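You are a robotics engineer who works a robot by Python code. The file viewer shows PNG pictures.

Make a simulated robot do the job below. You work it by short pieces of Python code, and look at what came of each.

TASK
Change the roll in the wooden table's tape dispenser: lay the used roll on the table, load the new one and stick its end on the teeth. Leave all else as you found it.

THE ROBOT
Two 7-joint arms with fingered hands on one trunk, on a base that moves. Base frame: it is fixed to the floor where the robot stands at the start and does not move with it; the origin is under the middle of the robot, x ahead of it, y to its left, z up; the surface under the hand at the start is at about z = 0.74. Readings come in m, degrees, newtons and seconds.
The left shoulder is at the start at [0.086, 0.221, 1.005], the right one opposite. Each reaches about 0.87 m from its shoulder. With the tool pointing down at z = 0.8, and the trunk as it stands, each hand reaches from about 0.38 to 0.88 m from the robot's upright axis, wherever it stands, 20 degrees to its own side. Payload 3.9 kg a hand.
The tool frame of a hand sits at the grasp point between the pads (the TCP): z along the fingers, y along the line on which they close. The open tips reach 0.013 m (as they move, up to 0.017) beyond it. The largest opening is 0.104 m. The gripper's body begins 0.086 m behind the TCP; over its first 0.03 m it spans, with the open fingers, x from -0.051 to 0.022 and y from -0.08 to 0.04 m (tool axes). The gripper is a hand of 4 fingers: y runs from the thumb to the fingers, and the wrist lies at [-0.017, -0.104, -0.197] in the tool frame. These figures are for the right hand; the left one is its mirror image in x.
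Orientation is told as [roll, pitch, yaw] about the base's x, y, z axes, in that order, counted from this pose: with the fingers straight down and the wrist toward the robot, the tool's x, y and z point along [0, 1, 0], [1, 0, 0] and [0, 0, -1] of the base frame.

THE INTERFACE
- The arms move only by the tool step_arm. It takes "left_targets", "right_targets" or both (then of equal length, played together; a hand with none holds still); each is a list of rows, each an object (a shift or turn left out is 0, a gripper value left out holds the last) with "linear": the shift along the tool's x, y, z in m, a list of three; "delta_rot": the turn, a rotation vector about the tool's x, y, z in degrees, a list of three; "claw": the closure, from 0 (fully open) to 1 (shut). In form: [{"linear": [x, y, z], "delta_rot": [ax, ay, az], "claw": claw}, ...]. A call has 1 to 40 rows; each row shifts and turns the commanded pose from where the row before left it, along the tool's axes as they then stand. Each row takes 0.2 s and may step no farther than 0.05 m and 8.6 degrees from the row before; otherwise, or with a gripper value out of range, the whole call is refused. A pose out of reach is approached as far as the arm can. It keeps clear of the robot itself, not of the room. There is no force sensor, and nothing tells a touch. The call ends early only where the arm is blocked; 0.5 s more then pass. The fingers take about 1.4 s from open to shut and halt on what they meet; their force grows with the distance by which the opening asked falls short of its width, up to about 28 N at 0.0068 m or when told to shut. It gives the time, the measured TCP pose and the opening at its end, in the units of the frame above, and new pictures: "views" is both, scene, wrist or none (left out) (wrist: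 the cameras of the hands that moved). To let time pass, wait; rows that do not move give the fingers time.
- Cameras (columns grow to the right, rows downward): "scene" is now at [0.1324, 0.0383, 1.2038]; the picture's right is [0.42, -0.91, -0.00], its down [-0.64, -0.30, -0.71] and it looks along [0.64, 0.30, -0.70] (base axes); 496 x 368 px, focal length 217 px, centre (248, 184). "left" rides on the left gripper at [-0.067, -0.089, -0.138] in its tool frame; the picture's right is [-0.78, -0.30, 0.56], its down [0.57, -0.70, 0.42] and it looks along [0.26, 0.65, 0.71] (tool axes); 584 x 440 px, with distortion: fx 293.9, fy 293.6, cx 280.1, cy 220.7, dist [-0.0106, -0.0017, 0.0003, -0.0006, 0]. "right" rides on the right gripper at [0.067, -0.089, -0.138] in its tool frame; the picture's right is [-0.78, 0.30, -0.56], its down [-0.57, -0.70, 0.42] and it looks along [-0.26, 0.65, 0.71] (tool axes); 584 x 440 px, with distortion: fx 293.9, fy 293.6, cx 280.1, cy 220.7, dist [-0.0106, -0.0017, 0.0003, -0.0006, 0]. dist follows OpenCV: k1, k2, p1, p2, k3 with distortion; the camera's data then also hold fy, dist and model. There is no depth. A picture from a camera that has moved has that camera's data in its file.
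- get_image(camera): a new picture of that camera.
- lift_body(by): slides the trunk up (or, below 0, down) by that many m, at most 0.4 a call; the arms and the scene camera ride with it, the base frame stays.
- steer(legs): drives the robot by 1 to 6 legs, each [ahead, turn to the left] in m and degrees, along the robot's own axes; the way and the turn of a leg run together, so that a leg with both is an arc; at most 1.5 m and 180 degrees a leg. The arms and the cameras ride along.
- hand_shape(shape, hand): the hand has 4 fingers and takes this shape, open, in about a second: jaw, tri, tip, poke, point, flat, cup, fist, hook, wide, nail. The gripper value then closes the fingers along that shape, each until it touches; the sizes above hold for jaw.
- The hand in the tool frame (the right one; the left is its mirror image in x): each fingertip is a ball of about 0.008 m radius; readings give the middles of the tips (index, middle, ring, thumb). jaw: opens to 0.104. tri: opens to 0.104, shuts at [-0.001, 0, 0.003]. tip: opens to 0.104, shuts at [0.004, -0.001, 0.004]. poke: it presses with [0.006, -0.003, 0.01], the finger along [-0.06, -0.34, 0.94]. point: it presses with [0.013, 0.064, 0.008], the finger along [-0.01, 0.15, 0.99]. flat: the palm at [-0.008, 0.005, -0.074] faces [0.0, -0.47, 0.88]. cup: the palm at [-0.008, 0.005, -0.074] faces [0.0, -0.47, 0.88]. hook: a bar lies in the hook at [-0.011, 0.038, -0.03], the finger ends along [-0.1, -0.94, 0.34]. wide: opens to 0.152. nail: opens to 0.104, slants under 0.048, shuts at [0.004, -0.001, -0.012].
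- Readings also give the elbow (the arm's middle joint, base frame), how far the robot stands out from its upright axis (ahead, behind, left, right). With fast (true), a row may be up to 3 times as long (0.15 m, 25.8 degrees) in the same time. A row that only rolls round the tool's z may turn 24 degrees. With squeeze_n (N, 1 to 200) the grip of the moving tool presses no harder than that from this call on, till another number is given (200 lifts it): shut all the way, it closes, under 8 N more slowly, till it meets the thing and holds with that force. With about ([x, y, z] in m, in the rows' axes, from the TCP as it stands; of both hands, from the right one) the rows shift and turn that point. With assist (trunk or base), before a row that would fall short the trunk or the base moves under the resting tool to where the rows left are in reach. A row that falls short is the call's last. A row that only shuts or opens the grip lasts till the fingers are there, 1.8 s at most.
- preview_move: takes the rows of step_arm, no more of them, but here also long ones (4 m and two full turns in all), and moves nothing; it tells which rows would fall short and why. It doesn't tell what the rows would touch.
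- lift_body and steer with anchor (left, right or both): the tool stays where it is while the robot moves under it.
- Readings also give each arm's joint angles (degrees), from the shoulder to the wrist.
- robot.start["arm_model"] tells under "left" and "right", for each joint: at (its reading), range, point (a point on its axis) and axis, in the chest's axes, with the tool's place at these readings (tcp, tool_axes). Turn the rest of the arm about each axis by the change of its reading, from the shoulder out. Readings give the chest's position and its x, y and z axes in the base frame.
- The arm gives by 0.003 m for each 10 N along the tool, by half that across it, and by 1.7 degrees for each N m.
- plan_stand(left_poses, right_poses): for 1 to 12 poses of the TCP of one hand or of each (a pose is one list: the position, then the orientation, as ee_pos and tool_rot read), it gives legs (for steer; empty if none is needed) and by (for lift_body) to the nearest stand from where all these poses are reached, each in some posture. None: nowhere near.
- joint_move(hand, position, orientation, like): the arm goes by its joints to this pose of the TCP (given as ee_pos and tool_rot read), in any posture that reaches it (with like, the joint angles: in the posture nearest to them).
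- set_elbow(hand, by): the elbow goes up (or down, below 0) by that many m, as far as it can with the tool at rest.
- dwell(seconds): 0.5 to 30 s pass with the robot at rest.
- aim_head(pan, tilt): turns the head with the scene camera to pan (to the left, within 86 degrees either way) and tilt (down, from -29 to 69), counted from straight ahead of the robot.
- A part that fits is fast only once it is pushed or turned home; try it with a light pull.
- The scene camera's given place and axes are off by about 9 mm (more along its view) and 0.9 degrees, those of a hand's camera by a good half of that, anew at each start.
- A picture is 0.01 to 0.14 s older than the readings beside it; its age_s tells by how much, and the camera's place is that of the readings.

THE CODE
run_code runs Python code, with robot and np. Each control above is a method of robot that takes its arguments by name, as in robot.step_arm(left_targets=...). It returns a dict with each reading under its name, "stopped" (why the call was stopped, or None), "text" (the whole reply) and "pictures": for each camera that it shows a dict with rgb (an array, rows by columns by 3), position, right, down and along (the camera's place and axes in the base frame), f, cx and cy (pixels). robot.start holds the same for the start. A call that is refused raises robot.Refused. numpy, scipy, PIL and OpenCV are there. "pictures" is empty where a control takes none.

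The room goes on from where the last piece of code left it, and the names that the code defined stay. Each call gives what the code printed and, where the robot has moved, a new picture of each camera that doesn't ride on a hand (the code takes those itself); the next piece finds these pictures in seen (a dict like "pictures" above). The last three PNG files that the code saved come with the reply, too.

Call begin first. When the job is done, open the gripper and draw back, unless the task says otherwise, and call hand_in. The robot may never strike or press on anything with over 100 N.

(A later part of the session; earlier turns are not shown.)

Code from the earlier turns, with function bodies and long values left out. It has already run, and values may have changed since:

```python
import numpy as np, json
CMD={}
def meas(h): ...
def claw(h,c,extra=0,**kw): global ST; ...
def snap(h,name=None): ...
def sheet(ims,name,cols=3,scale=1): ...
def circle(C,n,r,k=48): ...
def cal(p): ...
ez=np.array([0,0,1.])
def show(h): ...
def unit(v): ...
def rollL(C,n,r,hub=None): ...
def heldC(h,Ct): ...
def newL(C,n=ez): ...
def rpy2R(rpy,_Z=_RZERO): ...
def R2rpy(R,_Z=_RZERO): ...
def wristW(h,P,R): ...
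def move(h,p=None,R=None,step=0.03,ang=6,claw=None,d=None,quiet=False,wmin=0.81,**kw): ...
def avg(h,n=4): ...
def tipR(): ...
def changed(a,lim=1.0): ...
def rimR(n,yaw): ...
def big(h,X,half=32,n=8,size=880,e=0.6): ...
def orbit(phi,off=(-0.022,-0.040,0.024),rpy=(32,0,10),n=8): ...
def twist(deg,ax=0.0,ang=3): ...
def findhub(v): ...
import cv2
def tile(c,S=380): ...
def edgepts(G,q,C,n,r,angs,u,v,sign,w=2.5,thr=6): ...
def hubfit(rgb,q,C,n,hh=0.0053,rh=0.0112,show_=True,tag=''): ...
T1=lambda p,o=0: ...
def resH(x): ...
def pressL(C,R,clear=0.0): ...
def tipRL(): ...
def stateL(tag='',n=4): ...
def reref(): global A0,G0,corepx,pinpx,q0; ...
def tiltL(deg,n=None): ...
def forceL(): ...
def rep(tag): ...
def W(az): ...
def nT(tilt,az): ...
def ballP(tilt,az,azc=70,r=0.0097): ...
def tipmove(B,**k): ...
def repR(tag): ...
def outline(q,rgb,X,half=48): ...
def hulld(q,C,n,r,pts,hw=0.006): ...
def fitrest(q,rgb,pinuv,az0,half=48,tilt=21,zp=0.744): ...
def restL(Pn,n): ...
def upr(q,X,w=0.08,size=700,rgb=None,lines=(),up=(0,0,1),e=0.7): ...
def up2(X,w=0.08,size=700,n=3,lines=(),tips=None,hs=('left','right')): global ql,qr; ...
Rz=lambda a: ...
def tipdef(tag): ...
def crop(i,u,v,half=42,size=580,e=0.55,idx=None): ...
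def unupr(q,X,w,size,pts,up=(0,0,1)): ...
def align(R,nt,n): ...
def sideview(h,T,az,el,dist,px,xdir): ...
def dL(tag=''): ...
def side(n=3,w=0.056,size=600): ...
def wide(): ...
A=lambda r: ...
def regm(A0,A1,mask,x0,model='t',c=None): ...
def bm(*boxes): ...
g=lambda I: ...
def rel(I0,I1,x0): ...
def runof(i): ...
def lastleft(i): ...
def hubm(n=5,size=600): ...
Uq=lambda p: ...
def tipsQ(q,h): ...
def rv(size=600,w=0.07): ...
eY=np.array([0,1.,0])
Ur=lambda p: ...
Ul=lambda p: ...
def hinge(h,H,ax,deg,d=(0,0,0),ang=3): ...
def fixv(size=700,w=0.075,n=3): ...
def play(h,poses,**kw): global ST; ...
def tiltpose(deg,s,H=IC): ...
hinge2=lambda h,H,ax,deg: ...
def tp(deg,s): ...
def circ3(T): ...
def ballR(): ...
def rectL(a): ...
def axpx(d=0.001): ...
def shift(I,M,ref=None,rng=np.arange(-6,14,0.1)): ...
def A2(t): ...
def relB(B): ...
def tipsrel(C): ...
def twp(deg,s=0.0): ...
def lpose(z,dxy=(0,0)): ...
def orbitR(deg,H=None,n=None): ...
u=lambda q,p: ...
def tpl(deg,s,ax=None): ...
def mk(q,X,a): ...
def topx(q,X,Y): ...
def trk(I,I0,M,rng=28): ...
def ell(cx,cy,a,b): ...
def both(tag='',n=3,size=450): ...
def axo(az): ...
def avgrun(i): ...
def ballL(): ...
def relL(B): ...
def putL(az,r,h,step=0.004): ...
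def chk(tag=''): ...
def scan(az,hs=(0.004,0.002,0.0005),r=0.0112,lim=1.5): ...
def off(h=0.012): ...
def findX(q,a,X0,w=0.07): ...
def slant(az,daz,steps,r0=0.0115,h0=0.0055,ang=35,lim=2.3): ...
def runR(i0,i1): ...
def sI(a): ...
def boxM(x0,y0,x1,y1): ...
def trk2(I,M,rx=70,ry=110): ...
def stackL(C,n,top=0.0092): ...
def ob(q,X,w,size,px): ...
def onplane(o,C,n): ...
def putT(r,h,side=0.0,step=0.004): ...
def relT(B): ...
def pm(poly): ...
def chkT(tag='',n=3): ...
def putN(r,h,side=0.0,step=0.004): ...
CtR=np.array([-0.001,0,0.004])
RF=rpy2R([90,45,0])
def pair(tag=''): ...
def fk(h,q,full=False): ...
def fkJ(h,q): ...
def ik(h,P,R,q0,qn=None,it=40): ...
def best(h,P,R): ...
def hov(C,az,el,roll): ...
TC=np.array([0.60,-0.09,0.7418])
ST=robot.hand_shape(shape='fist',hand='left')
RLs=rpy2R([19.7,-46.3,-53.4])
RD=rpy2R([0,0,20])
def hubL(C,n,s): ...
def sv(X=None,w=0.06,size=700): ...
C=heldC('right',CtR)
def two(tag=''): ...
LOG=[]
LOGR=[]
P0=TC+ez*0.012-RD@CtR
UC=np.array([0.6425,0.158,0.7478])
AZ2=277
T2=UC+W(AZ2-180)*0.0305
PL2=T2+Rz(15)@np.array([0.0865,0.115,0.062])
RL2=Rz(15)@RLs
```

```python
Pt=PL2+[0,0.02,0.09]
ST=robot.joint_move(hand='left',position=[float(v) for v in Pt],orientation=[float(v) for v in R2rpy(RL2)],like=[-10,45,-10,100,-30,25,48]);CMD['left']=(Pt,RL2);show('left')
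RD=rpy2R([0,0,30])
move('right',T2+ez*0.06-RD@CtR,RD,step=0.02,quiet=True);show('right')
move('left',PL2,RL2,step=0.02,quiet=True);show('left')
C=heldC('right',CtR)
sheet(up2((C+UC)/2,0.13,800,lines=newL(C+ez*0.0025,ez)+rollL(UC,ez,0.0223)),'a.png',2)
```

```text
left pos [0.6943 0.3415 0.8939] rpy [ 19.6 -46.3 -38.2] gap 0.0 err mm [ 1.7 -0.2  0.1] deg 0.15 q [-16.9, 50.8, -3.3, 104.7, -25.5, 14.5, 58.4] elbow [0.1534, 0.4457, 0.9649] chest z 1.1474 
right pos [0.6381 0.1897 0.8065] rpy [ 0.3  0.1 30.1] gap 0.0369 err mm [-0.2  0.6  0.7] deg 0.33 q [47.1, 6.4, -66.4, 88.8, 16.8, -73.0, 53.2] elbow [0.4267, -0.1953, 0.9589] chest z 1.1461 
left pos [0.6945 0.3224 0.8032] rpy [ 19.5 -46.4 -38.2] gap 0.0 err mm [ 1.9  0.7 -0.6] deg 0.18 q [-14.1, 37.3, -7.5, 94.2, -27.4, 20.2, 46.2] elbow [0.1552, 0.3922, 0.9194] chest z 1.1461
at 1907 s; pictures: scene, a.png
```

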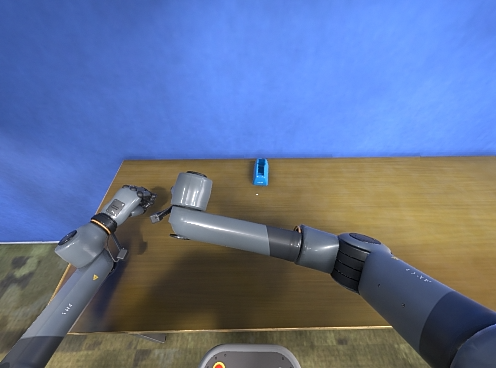

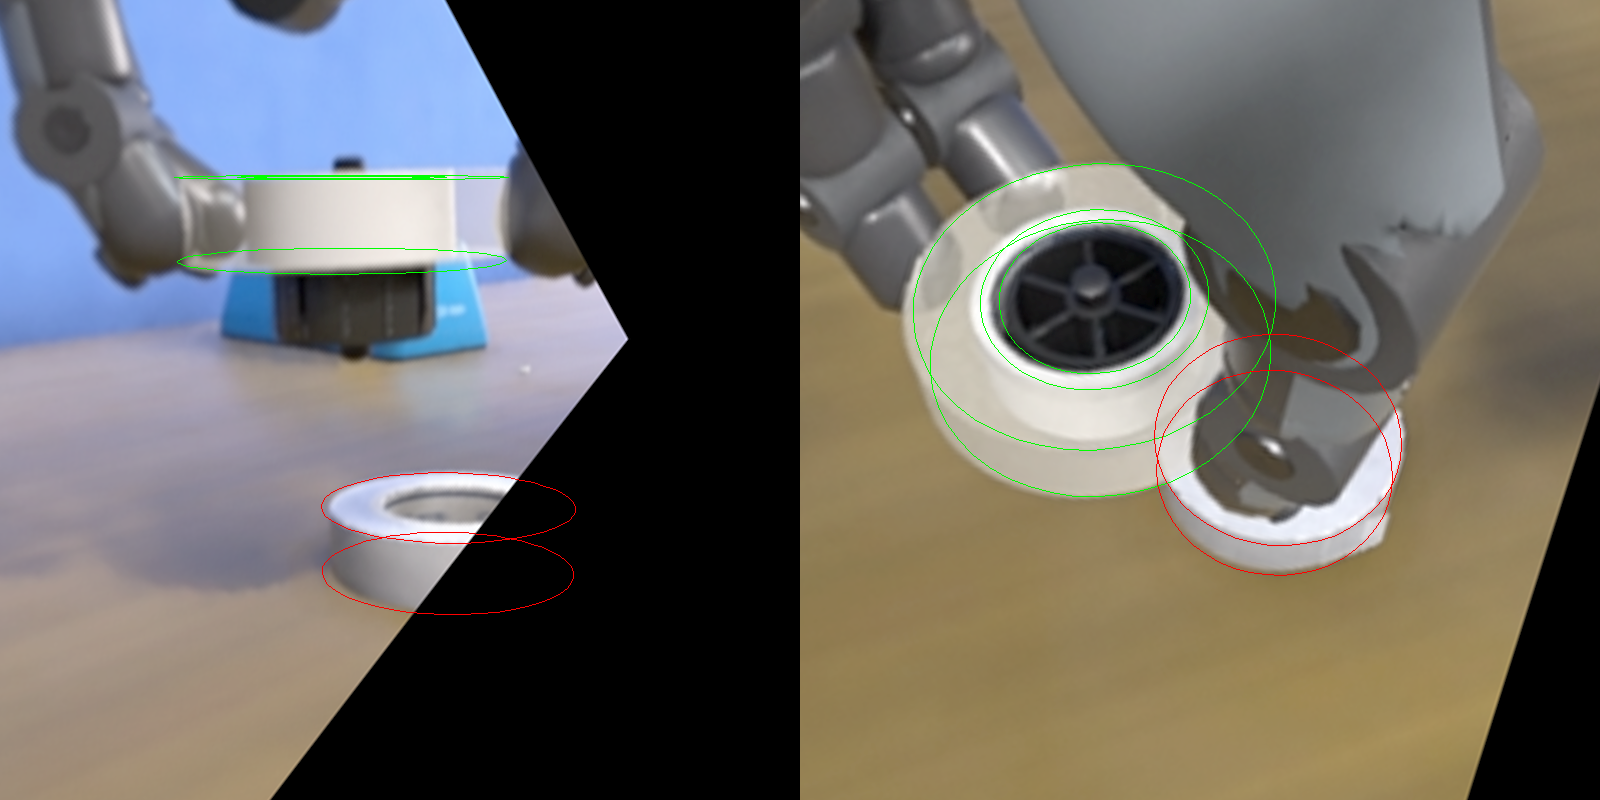

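```python
u2=W(AZ2);Q6=align(np.eye(3),ez,unit(ez+0.105*u2));RD6=Q6@RD
Et=CtR+RD.T@(u2*0.0114-ez*0.0145)      # drum edge point in the tool frame
EP=UC-u2*0.0188+ez*0.006               # where it should land
def putE(h,step=0.003): move('right',EP+ez*h-RD6@Et,RD6,step=step,quiet=True)
putE(0.015,0.012);putE(0.003,0.005);show('right')
ims=up2(EP+ez*0.008,0.08,800,lines=rollL(UC,ez,0.0223)+[([EP,EP+ez*0.003],'cyan')])
sheet(ims,'a.png',2)
```

```text
right pos [0.6392 0.1875 0.7765] rpy [ 5.7 -2.3 30.1] gap 0.0371 err mm [0.6 0.6 0. ] deg 0.29 q [42.0, 8.7, -66.5, 88.5, 14.3, -63.9, 54.4] elbow [0.4128, -0.2188, 0.9383] chest z 1.1461
at 1909 s; pictures: scene, a.png
```

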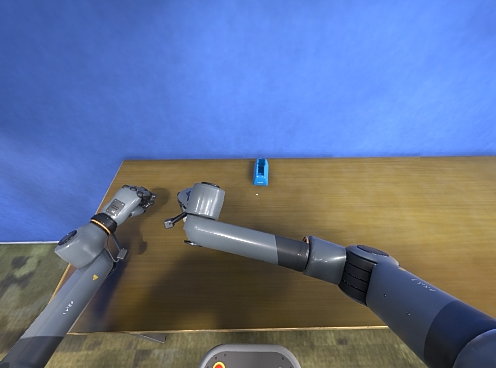

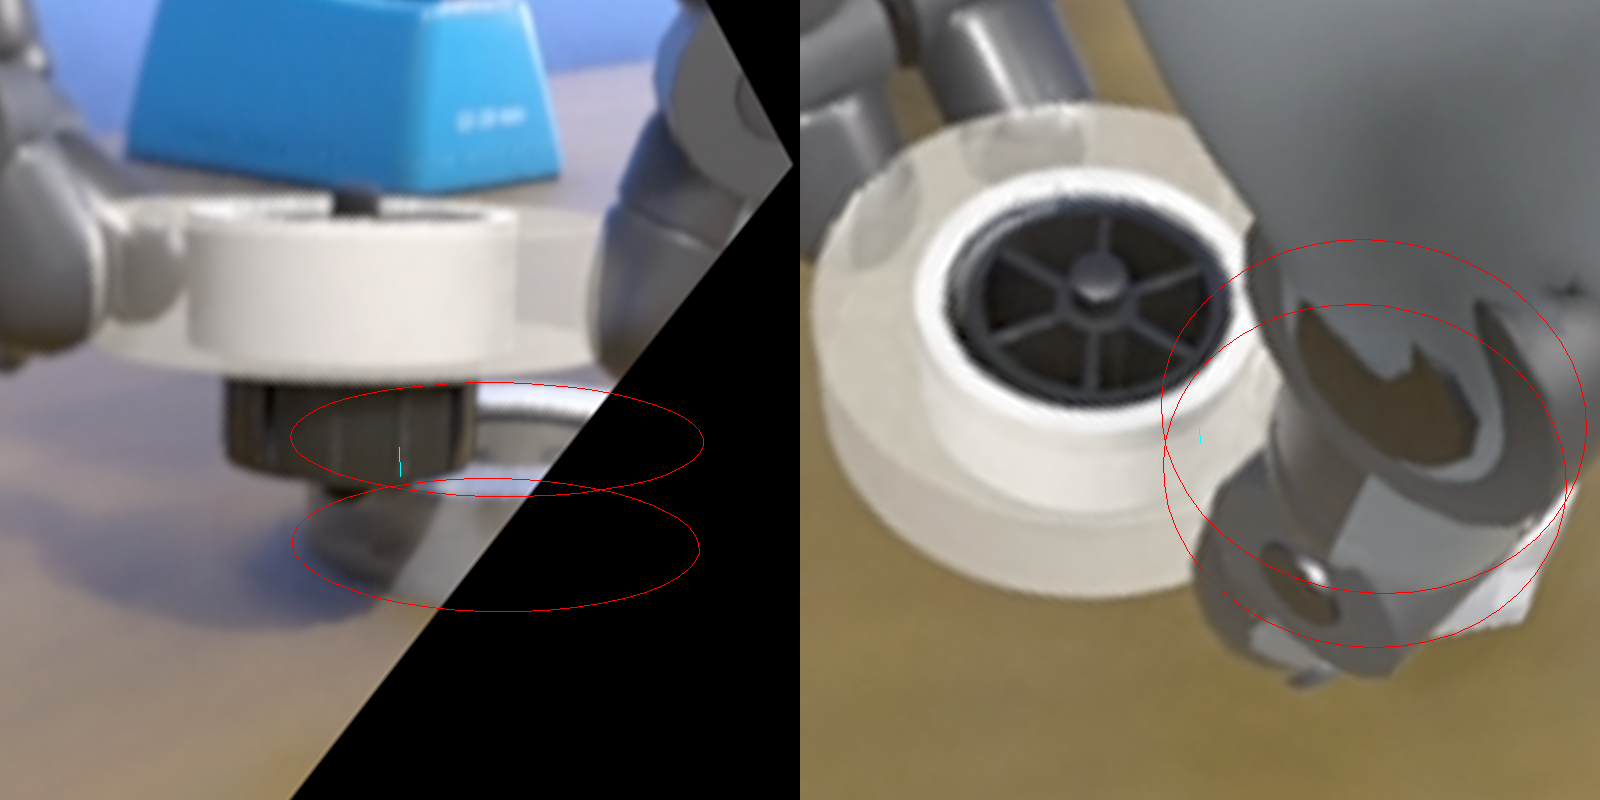

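```python
EP=EP+u2*0.0007
LOG=[];LOGR=[]
for h in(0.0,-0.002,-0.004,-0.006):
    putE(h);two('h %.0f'%(h*1000))
sheet(LOG+LOGR,'a.png',4)
```

```text
h 0 err [-1.1 -0.8  0.4] 0.0371
h -2 err [-0.1  0.8  1.2] 0.0371
h -4 err [0.1 1.  1.7] 0.0376
h -6 err [-0.3  0.9  2.4] 0.0376
at 1912 s; pictures: scene, a.png
```

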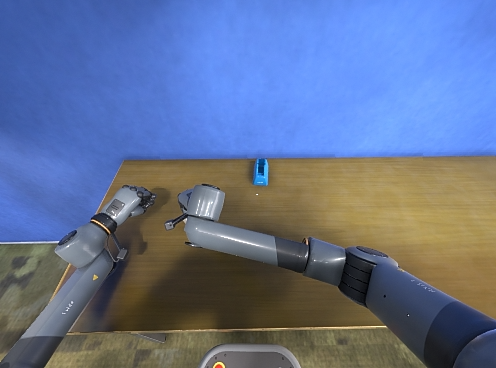

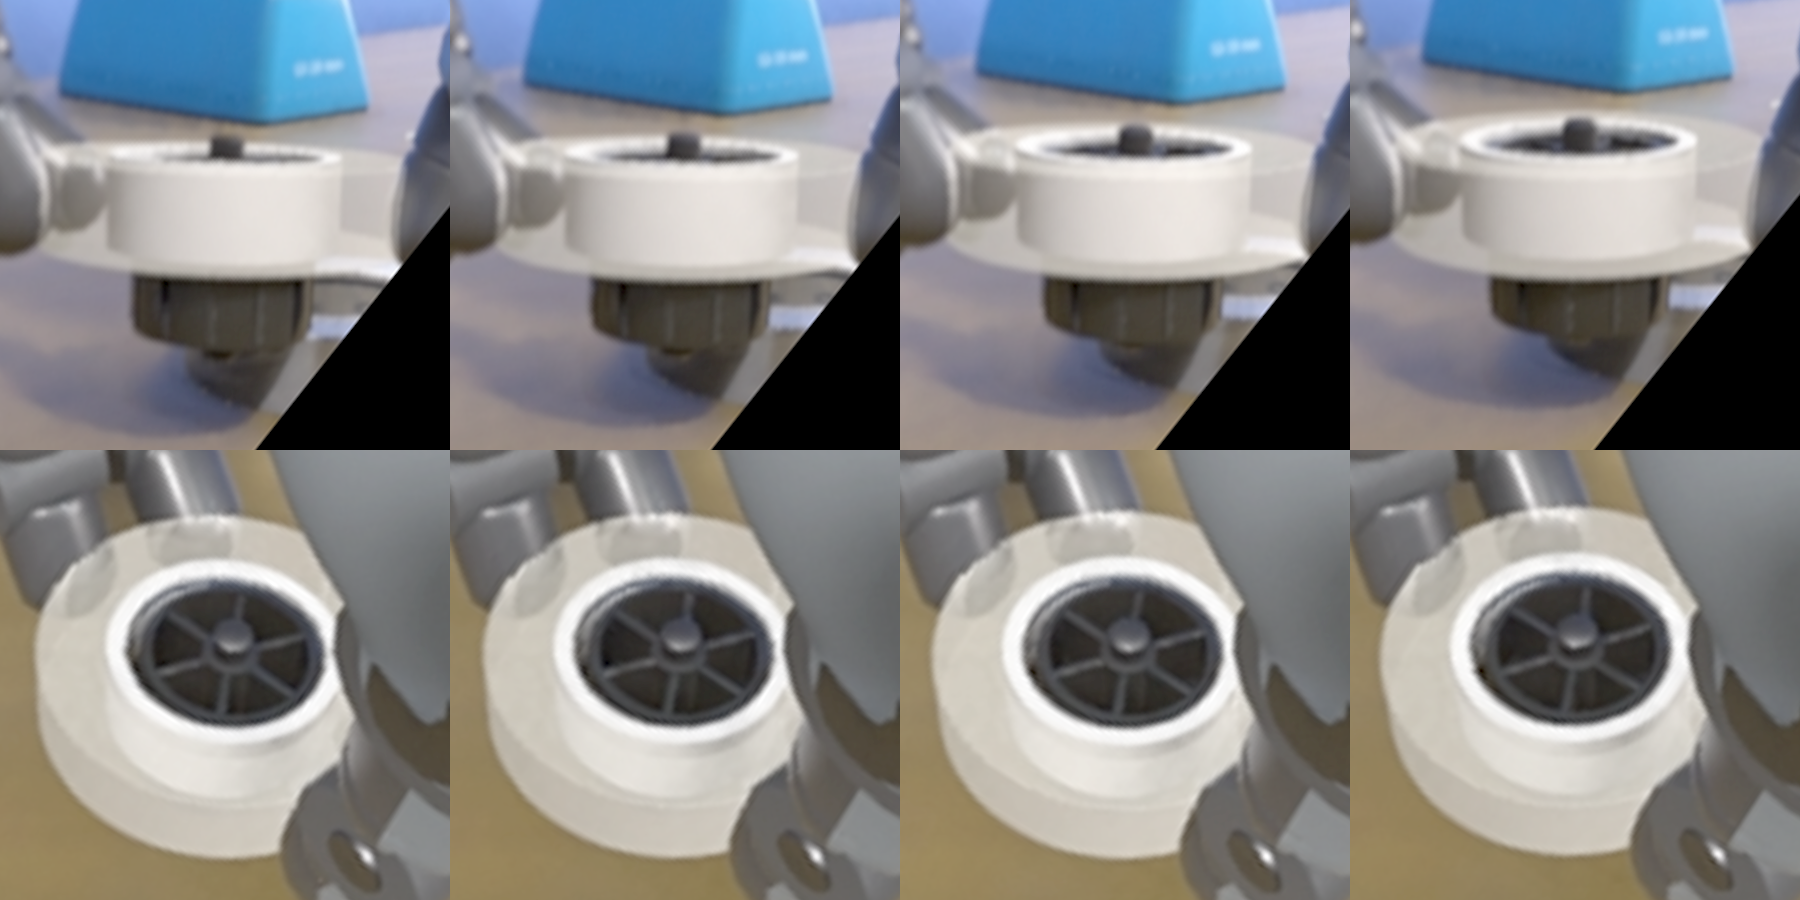

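```python
claw('right',1.0,extra=1,squeeze_n=28)
LOG=[];LOGR=[]
for h in(-0.006,-0.007,-0.008):
    putE(h);two('h %.0f'%(h*1000))
sheet(LOG+LOGR,'a.png',3,1.2)
```

```text
right gap 0.0369 tips [[0.0091, 0.0275, 0.0043], [-0.011, 0.0264, 0.003], [-0.0305, -0.0031, -0.0655], [-0.0001, -0.03, 0.0036]] None
h -6 err [-0.4  0.8  2.4] 0.0362
h -7 err [-0.8  1.2  4.4] 0.0357
h -8 err [-0.8  1.3  5.2] 0.0359
at 1915 s; pictures: scene, a.png
```

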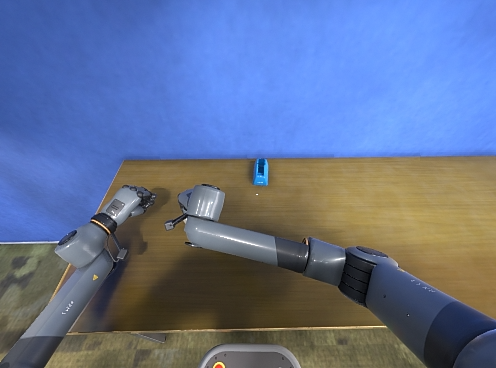

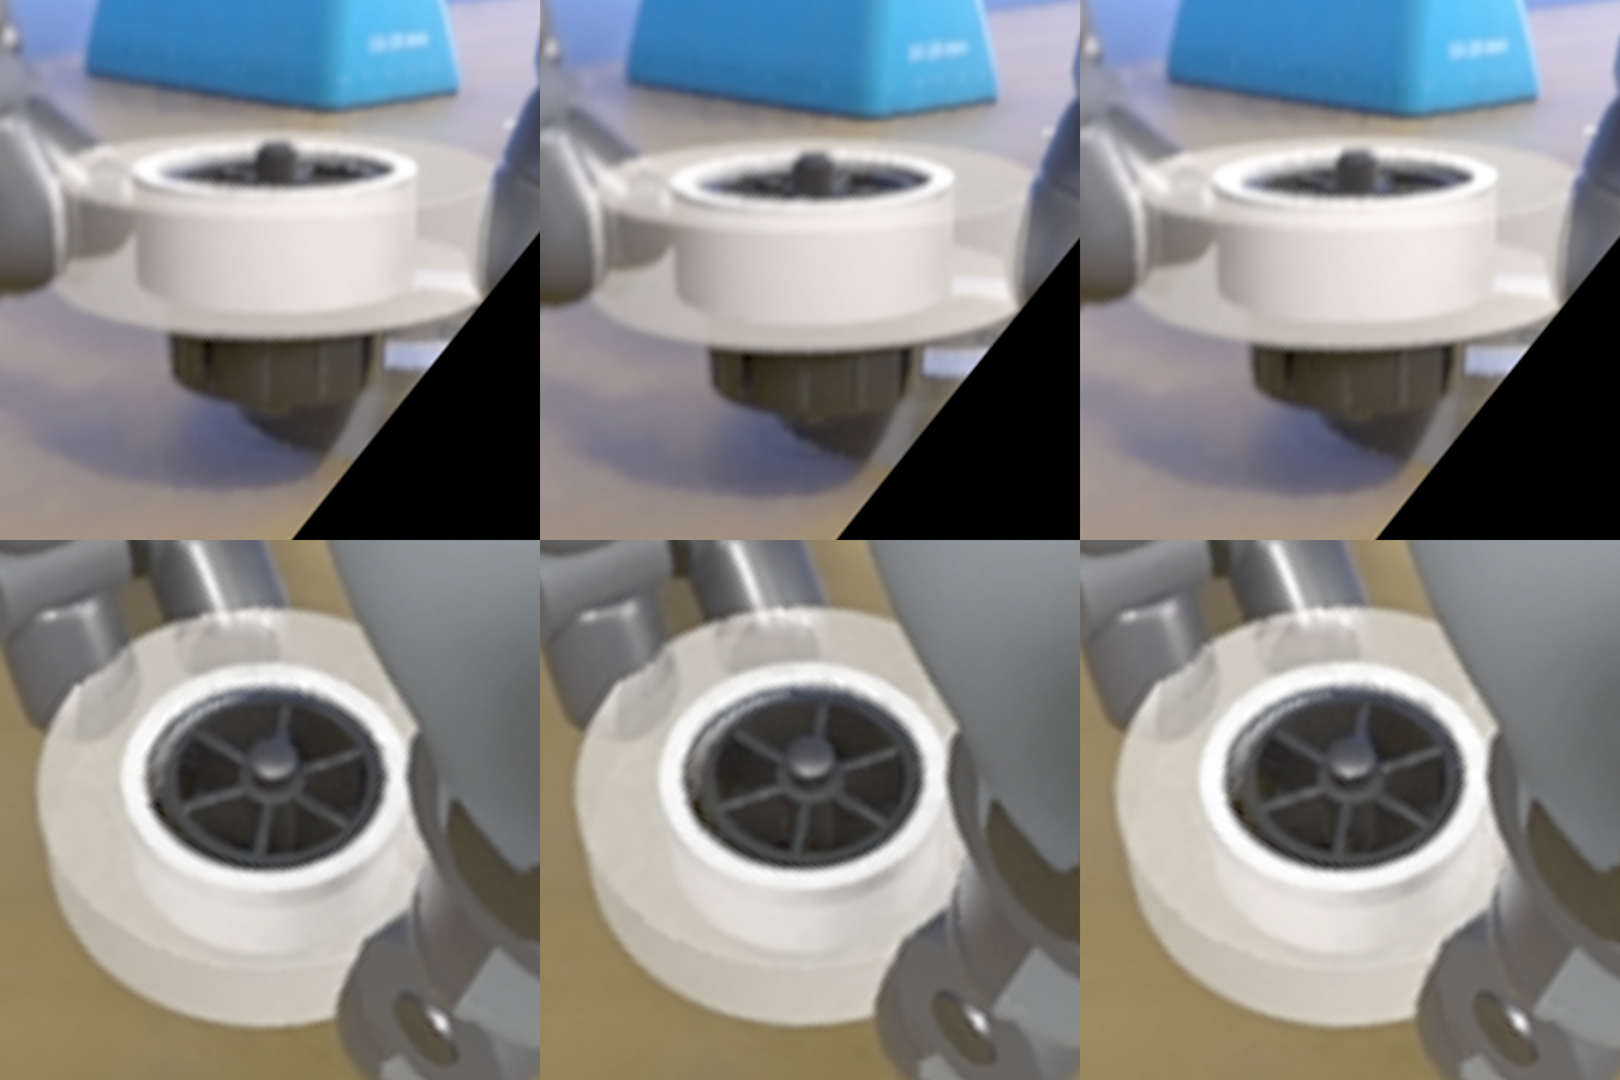

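```python
putE(0.004);claw('right',1.0,extra=1,squeeze_n=16)
camL=cal(snap('left'))['position'];print(camL)
CS=np.array([0.655,0.195,0.812]);ims=[];SV=[]
move('right',CS-RD@CtR,RD,step=0.012,quiet=True)
for yaw in(10,40,70):
    Ry=rpy2R([0,0,yaw]);move('right',CS-Ry@CtR,Ry,ang=6,quiet=True);show('right')
    a,q=avg('left',6);SV.append((yaw,a,q,meas('right')));ims.append(upr(q,CS-ez*0.002,0.05,600,a,e=0.5))
sheet(ims,'a.png',3)
```

```text
right gap 0.0375 tips [[0.0091, 0.0278, 0.0041], [-0.0108, 0.0267, 0.0042], [-0.0305, -0.0031, -0.0655], [0.0006, -0.0303, 0.0038]] None
[0.5137 0.3229 0.8132]
right pos [0.6552 0.196  0.8156] rpy [0.3 0.2 9.9] gap 0.0384 err mm [ 0.4  0.  -0.4] deg 0.37 q [48.8, -1.7, -64.7, 79.9, 9.1, -83.0, 69.5] elbow [0.4202, -0.1576, 0.9617] chest z 1.1473 
right pos [0.6555 0.1959 0.8166] rpy [ 0.  -0.1 40.2] gap 0.0387 err mm [1.1 0.1 0.6] deg 0.22 q [50.5, 7.6, -64.6, 86.8, 25.0, -67.4, 41.7] elbow [0.4403, -0.2005, 0.9718] chest z 1.1468 
right pos [0.6527 0.196  0.8168] rpy [ 0.1  0.1 70.1] gap 0.0387 err mm [-1.4  0.7  0.8] deg 0.17 q [56.0, 11.9, -63.0, 84.4, 52.1, -58.2, 5.0] elbow [0.4615, -0.2154, 0.9999] chest z 1.1468
at 1923 s; pictures: scene, a.png
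```

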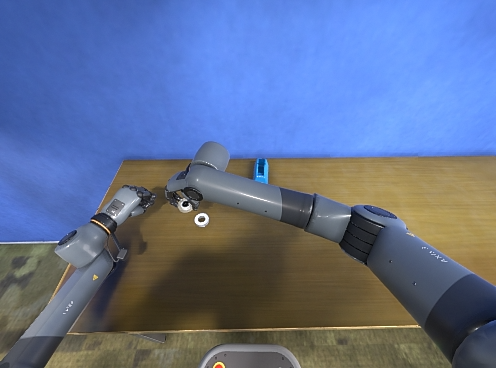

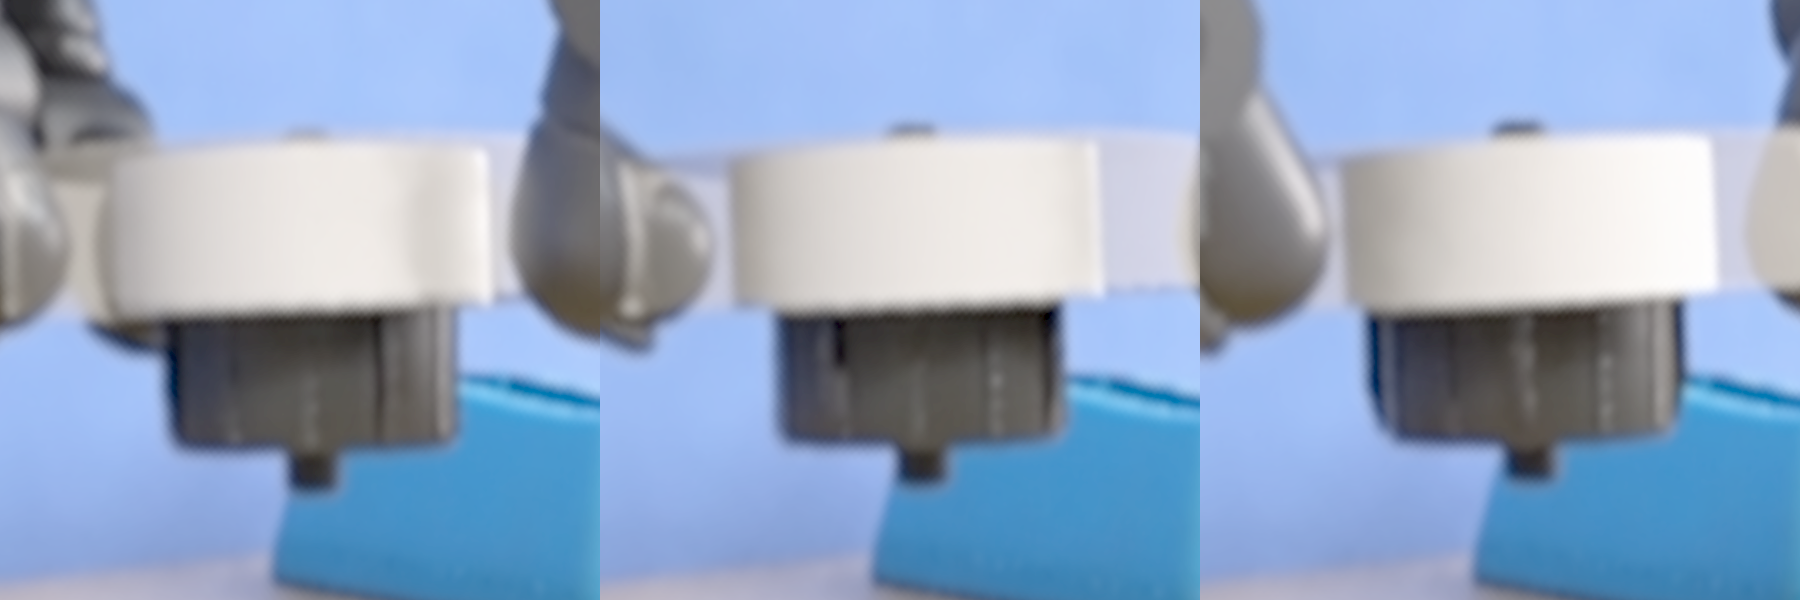

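```python
def setE(rel,yaw=30,tilt=0.105,ov=0.0035):
    global u2,RD6,Et,EP
    RDy=rpy2R([0,0,yaw]);u2=W(yaw+rel);RD6=align(np.eye(3),ez,unit(ez+tilt*u2))@RDy
    Et=CtR+np.array([-0.0005,0,0])+RDy.T@(u2*0.0114-ez*0.0163);EP=UC-u2*(0.0223-ov)+ez*0.006
setE(98)
putE(0.04,0.015);putE(0.012,0.012);putE(0.003,0.005);show('right')
ims=up2(EP+ez*0.008,0.09,800,lines=rollL(UC,ez,0.0223)+[([EP,EP+ez*0.003],'cyan')])
sheet(ims,'a.png',2)
```

```text
right pos [0.6586 0.1389 0.7779] rpy [-5.8 -1.1 30.1] gap 0.0391 err mm [-0.4  1.7 -0.1] deg 0.31 q [45.1, 13.0, -68.9, 90.8, 13.0, -70.8, 51.9] elbow [0.4252, -0.2341, 0.9547] chest z 1.147
at 1927 s; pictures: scene, a.png
```

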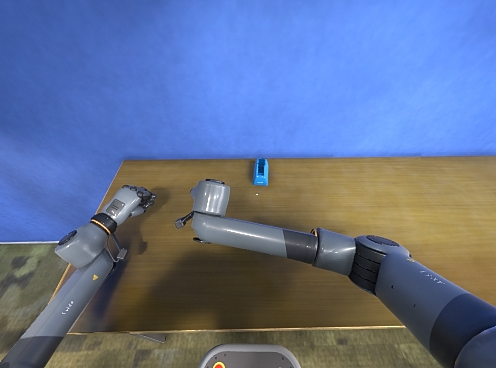

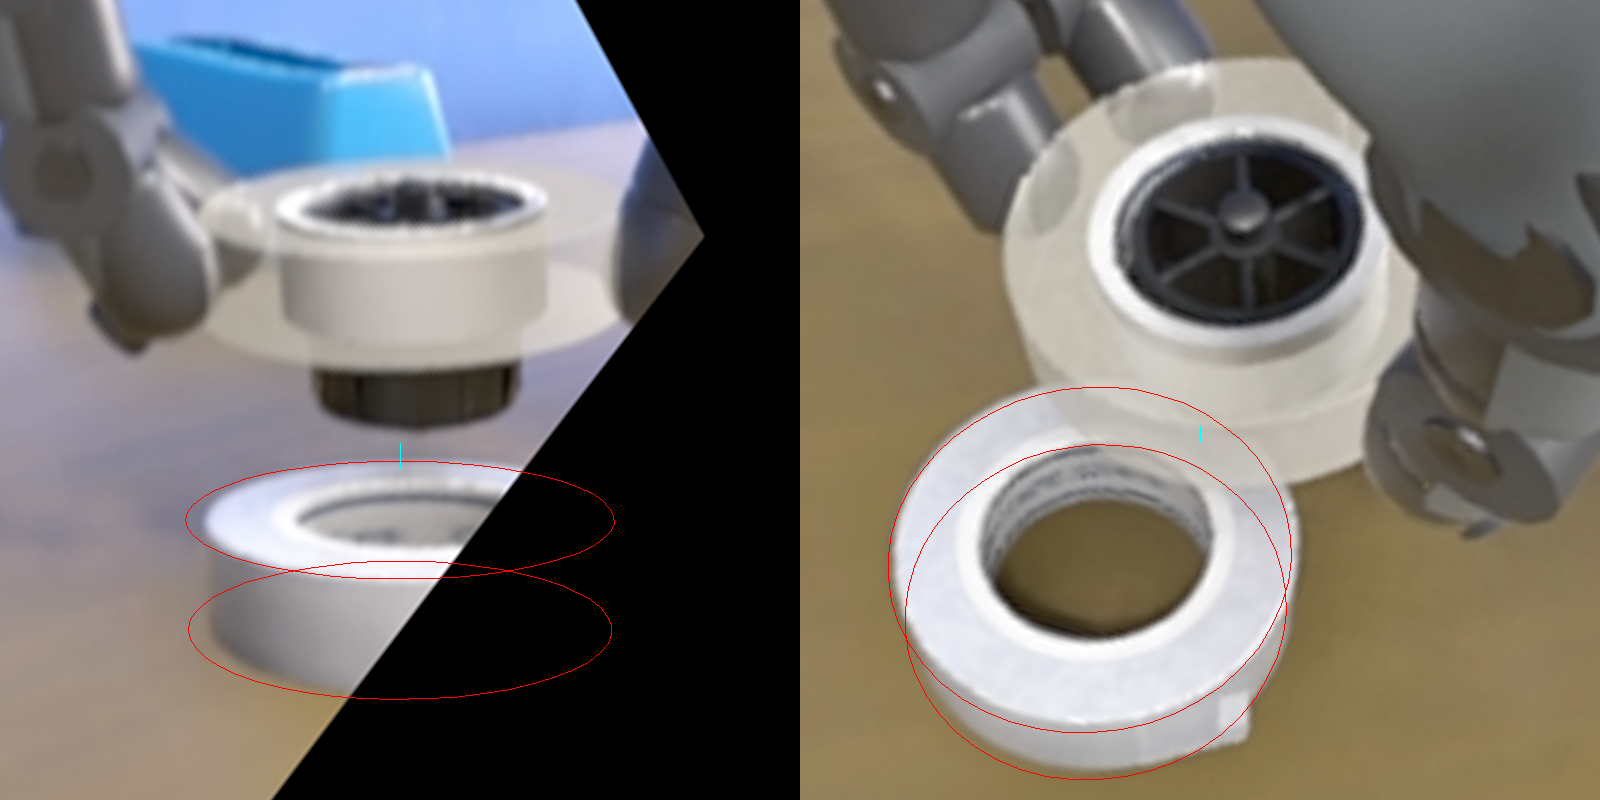

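```python
claw('right',1.0,extra=1,squeeze_n=25)
ar,QG=avg('right',4);XG=QG['P']+QG['R']@(CtR+[0,0,-0.007]);UPG=-QG['R'][:,2]
def gI(a): return cv2.cvtColor(upr(QG,XG,0.045,675,a,e=0.55,up=UPG),cv2.COLOR_RGB2GRAY).astype(np.float32)
IG0=gI(ar);yy,xx=np.mgrid[:675,:675]
ys,xs=np.where(cv2.GaussianBlur(IG0,(0,0),3)<95);m=(abs(xs-337)<200)&(abs(ys-337)<170);cx,cy=xs[m].mean(),ys[m].mean();print(cx,cy)
rr=np.hypot((xx-cx)/1.0,(yy-cy)/0.79)/15
MGh=rr<8.5;MGr=(rr>12.6)&(rr<17.5)&(xx<cx+90)
def hubmove(tag=''):
    ar,q=avg('right',3);a,qq=avg('left',2);J=gI(ar);h,c1=trk(J,IG0,MGh,90);r,c2=trk(J,IG0,MGr,60)
    C=q['P']+q['R']@CtR;LOG.append(upr(qq,C,0.06,450,a,e=0.6));LOGR.append(upr(QG,XG,0.045,450,ar,e=0.55,up=UPG))
    e=(q['P']-CMD['right'][0])*1000
    print(tag,'err',np.round(e,1),'hub rel core: side %.2f up %.2f (%.2f) | core %s (%.2f)'%((h-r)[0]/15,-(h-r)[1]/15/0.61,c1,np.round(r/15,2),c2));return -(h-r)[1]/15/0.61,e[2],r/15
LOG=[];LOGR=[]
for h in(0.0,-0.002,-0.004,-0.006):
    putE(h);s,e,r=hubmove('h %.0f'%(h*1000))
    if e>4.5 or np.abs(r).max()>1.3: break
sheet(LOG+LOGR,'a.png',len(LOG))
```

```text
right gap 0.0366 tips [[0.0096, 0.0274, 0.0042], [-0.012, 0.0255, 0.0038], [-0.0305, -0.0031, -0.0655], [0.0, -0.0304, 0.003]] None
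336.4112640393101 331.17229492579224
h 0 err [-0.7 -0.3  0.3] hub rel core: side -0.07 up -0.00 (0.99) | core [0. 0.] (0.99)
h -2 err [-1.1 -0.5  0.6] hub rel core: side -0.07 up -0.00 (0.98) | core [-0.13 -0.27] (0.97)
h -4 err [-0.8  0.1  1.7] hub rel core: side -0.13 up -0.11 (0.96) | core [ 0.07 -0.4 ] (0.92)
h -6 err [-1.6 -0.7  4.5] hub rel core: side -0.20 up -0.22 (0.95) | core [ 0.33 -0.73] (0.88)
at 1931 s; pictures: scene, a.png
```

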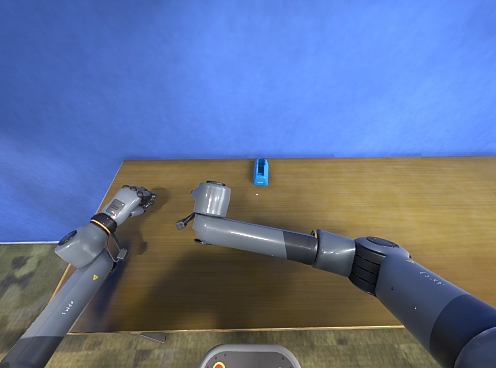

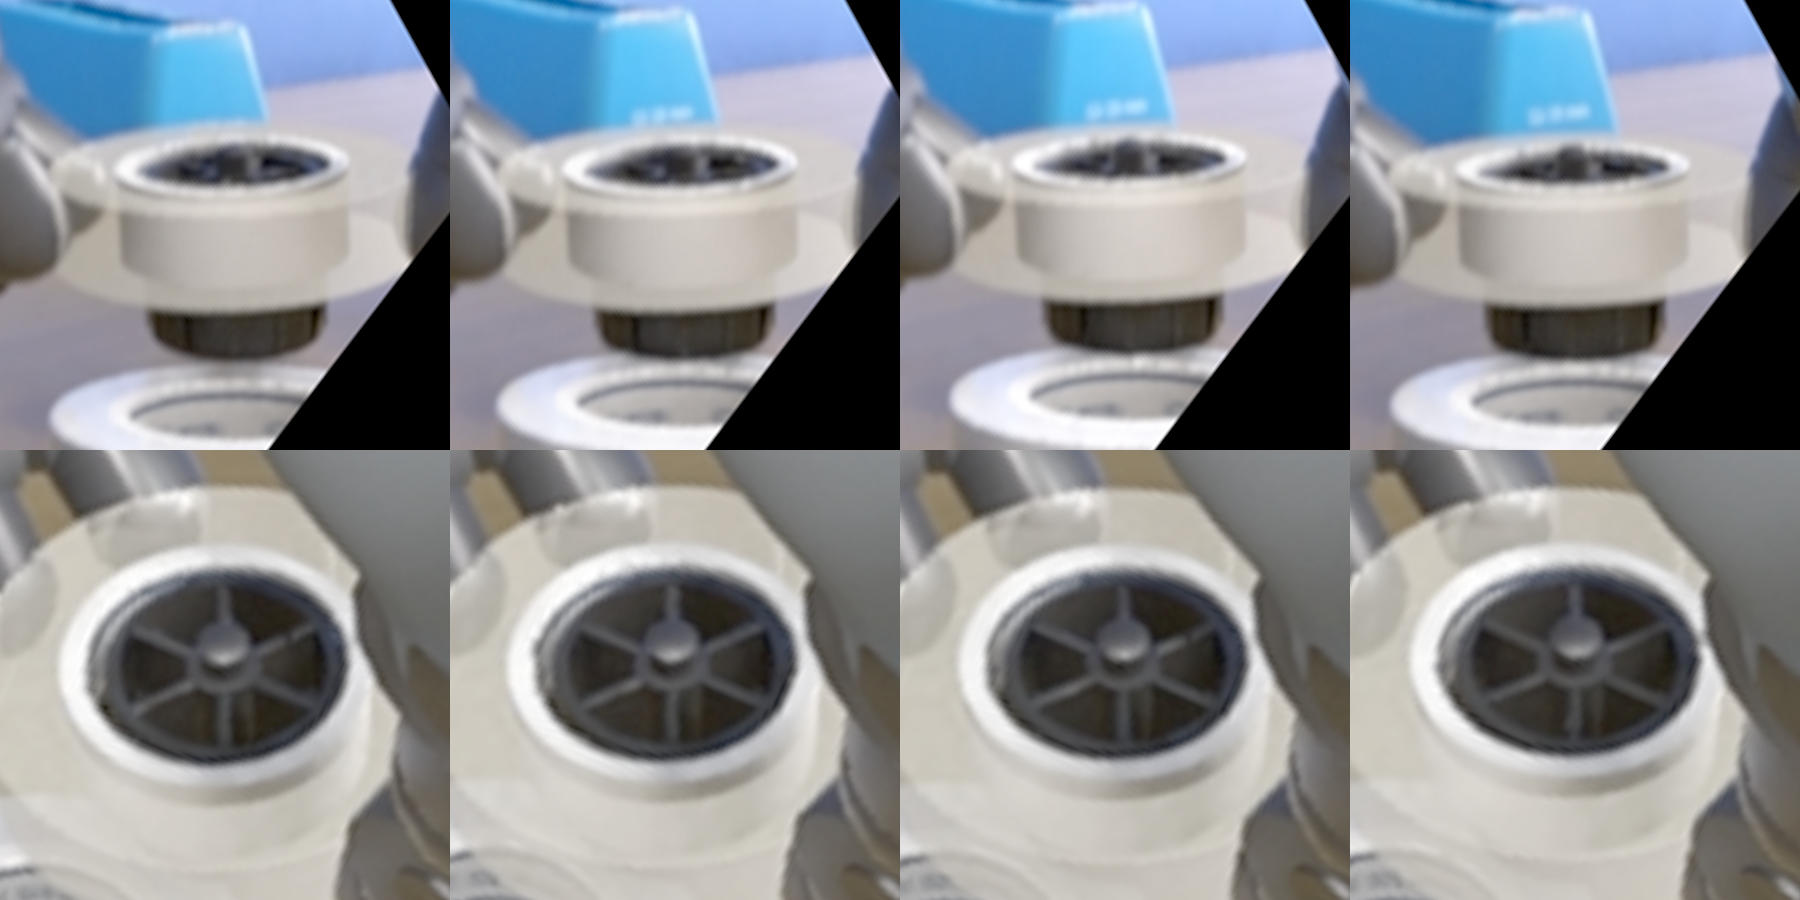

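```python
putE(0.004);claw('right',1.0,extra=1,squeeze_n=18);putE(0.05,0.015)
move('right',[0.64,-0.08,0.85],[5,0,25],step=0.02,quiet=True)
move('right',[0.65,-0.18,0.88],[45,20,15],step=0.015,ang=4,quiet=True)
move('right',[0.70,-0.11,0.94],RF,step=0.015,ang=4,quiet=True);show('right')
move('left',d=[0,0,0.08],quiet=True)
RLF=rpy2R([-90,-45,0]);Pt=np.array([0.70,0.02,0.94])
ST=robot.joint_move(hand='left',position=[float(v) for v in Pt],orientation=[-90,-45,0],like=[20.8,25,-40,80,-5,42,90]);CMD['left']=(Pt,RLF)
ST=robot.hand_shape(shape='tri',hand='left');claw('left',0.6);show('left');print(tipRL())
move('left',[0.70,-0.055,0.94],step=0.02,quiet=True);show('left')
C=heldC('right',CtR)
sheet(up2(C+eY*0.01,0.1,800,lines=newL(C-eY*0.0018,-eY)+hubL(C-eY*0.0018,eY,0.0065),tips=('left',(0,1,3))),'a.png',2)
```

```text
right gap 0.037 tips [[0.0096, 0.0274, 0.0042], [-0.0117, 0.0274, 0.004], [-0.0305, -0.0031, -0.0655], [0.0, -0.0304, 0.003]] None
right pos [ 0.7001 -0.1102  0.9416] rpy [90.2 44.8  0.2] gap 0.0382 err mm [ 0.1 -0.2  1.6] deg 0.25 q [11.4, 42.9, -11.7, 114.2, 84.3, -54.8, 90.3] elbow [0.2816, -0.4122, 0.9407] chest z 1.146 
Traceback (most recent call last):
  File "code486", line 7, in <module>
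    ST=robot.joint_move(hand='left',position=[float(v) for v in Pt],orientation=[-90,-45,0],like=[20.8,25,-40,80,-5,42,90]);CMD['left']=(Pt,RLF)
Refused: it found no way there; nothing moved
at 1945 s; pictures: scene
```

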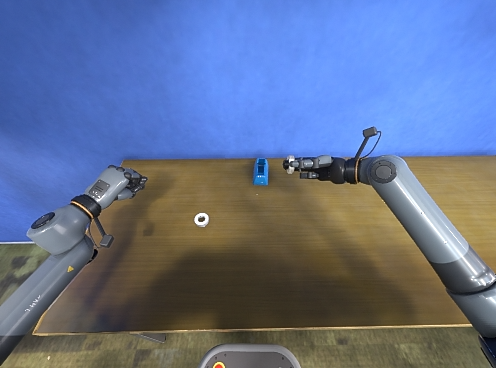

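```python
RLF=rpy2R([-90,-45,0])
move('left',[0.70,0.20,0.94],quiet=True);show('left')
move('left',[0.70,0.04,0.94],RLF,quiet=True);show('left')
ST=robot.hand_shape(shape='tri',hand='left');claw('left',0.6);print(tipRL())
move('left',[0.70,-0.055,0.94],step=0.02,quiet=True);show('left')
C=heldC('right',CtR)
sheet(up2(C+eY*0.01,0.1,800,lines=newL(C-eY*0.0018,-eY)+hubL(C-eY*0.0018,eY,0.0065),tips=('left',(0,1,3))),'a.png',2)
```

```text
left pos [0.7001 0.1994 0.941 ] rpy [ 19.6 -46.4 -38.1] gap 0.0 err mm [ 0.1 -0.6  1. ] deg 0.26 q [-6.1, 53.8, -20.4, 121.0, -26.9, -12.6, 60.0] elbow [0.2007, 0.4505, 0.9655] chest z 1.1459 
left pos [0.7024 0.0394 0.9392] rpy [-90.  -45.   -0.3] gap 0.0 err mm [ 2.4 -0.6 -0.8] deg 0.3 q [20.5, 35.8, -43.0, 81.9, 6.7, 47.7, 89.0] elbow [0.3251, 0.3669, 0.926] chest z 1.1466 
left gap 0.0413 tips [[-0.0092, 0.0275, 0.0045], [0.0112, 0.0283, 0.0027], [0.0303, -0.0074, -0.054], [-0.0004, -0.0291, 0.0026]] None
29.5
left pos [ 0.702  -0.0555  0.9393] rpy [-89.7 -44.9  -0.4] gap 0.0412 err mm [ 2.  -0.5 -0.7] deg 0.3 q [23.6, 25.0, -46.1, 80.0, 5.7, 40.2, 83.1] elbow [0.3435, 0.3145, 0.9108] chest z 1.1466
at 1954 s; pictures: scene, a.png
```

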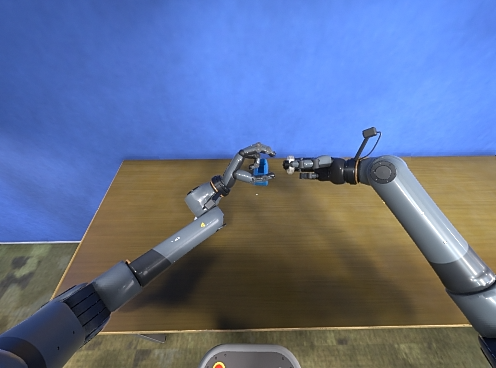

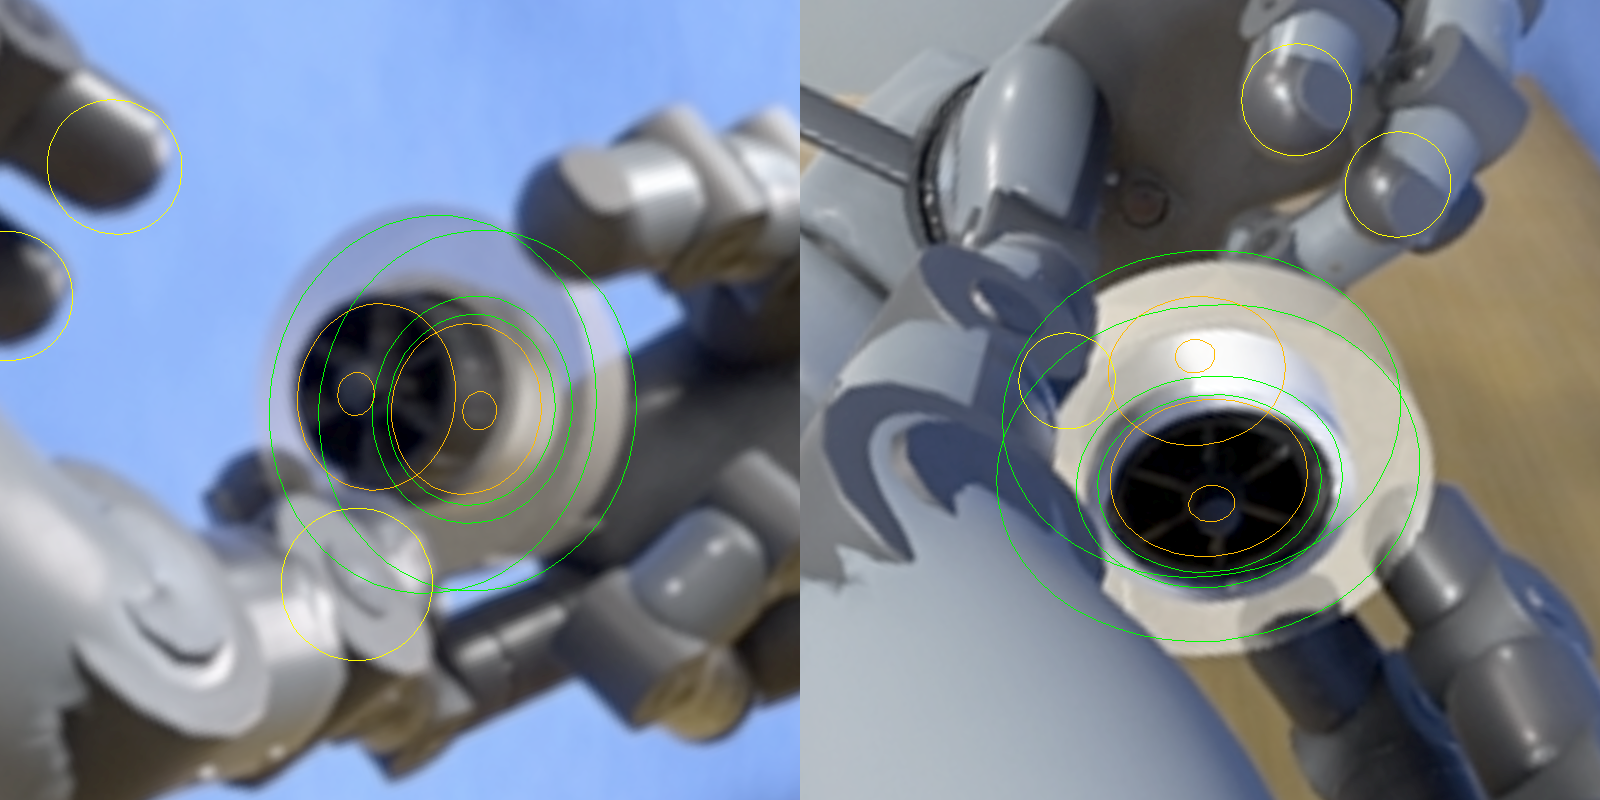

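```python
claw('left',0.71);print(tipRL())
T=np.array(ST['left_fingertips'])[[0,1,3],:2];cL=np.linalg.solve(2*(T[1:]-T[0]),(T[1:]**2).sum(1)-(T[0]**2).sum());print(cL)
Cr=np.mean([(lambda q:q['P']+q['R']@CtR)(cal(snap('right'))) for _ in range(4)],0)
HE=Cr+eY*0.0162+A2(233)*0.0008+np.array([0.0005,0,0]);print(HE)
EL=np.mean([cal(snap('left'))['P'] for _ in range(4)],0)-CMD['left'][0];print(EL)
CtH=np.array([0.0005,0.0,0.0035])
def putH(h,R=None,step=0.003):
    R=RLF if R is None else R
    move('left',HE+eY*h-R@CtH-EL,R,step=step,quiet=True)
putH(0.012,step=0.01);putH(0.003)
sheet(up2(HE,0.08,800,lines=[(circle(HE,eY,0.0114),'orange')],tips=('left',(0,1,3))),'a.png',2)
```

```text
left gap 0.0275 tips [[-0.0086, 0.0223, 0.0045], [0.0117, 0.0228, 0.003], [0.0303, -0.0074, -0.054], [0.0004, -0.0217, 0.0034]] None
23.3
[0.0021 0.0016]
[ 0.6992 -0.0905  0.9394]
[ 0.0011 -0.0004  0.0001]
at 1957 s; pictures: scene, a.png
```

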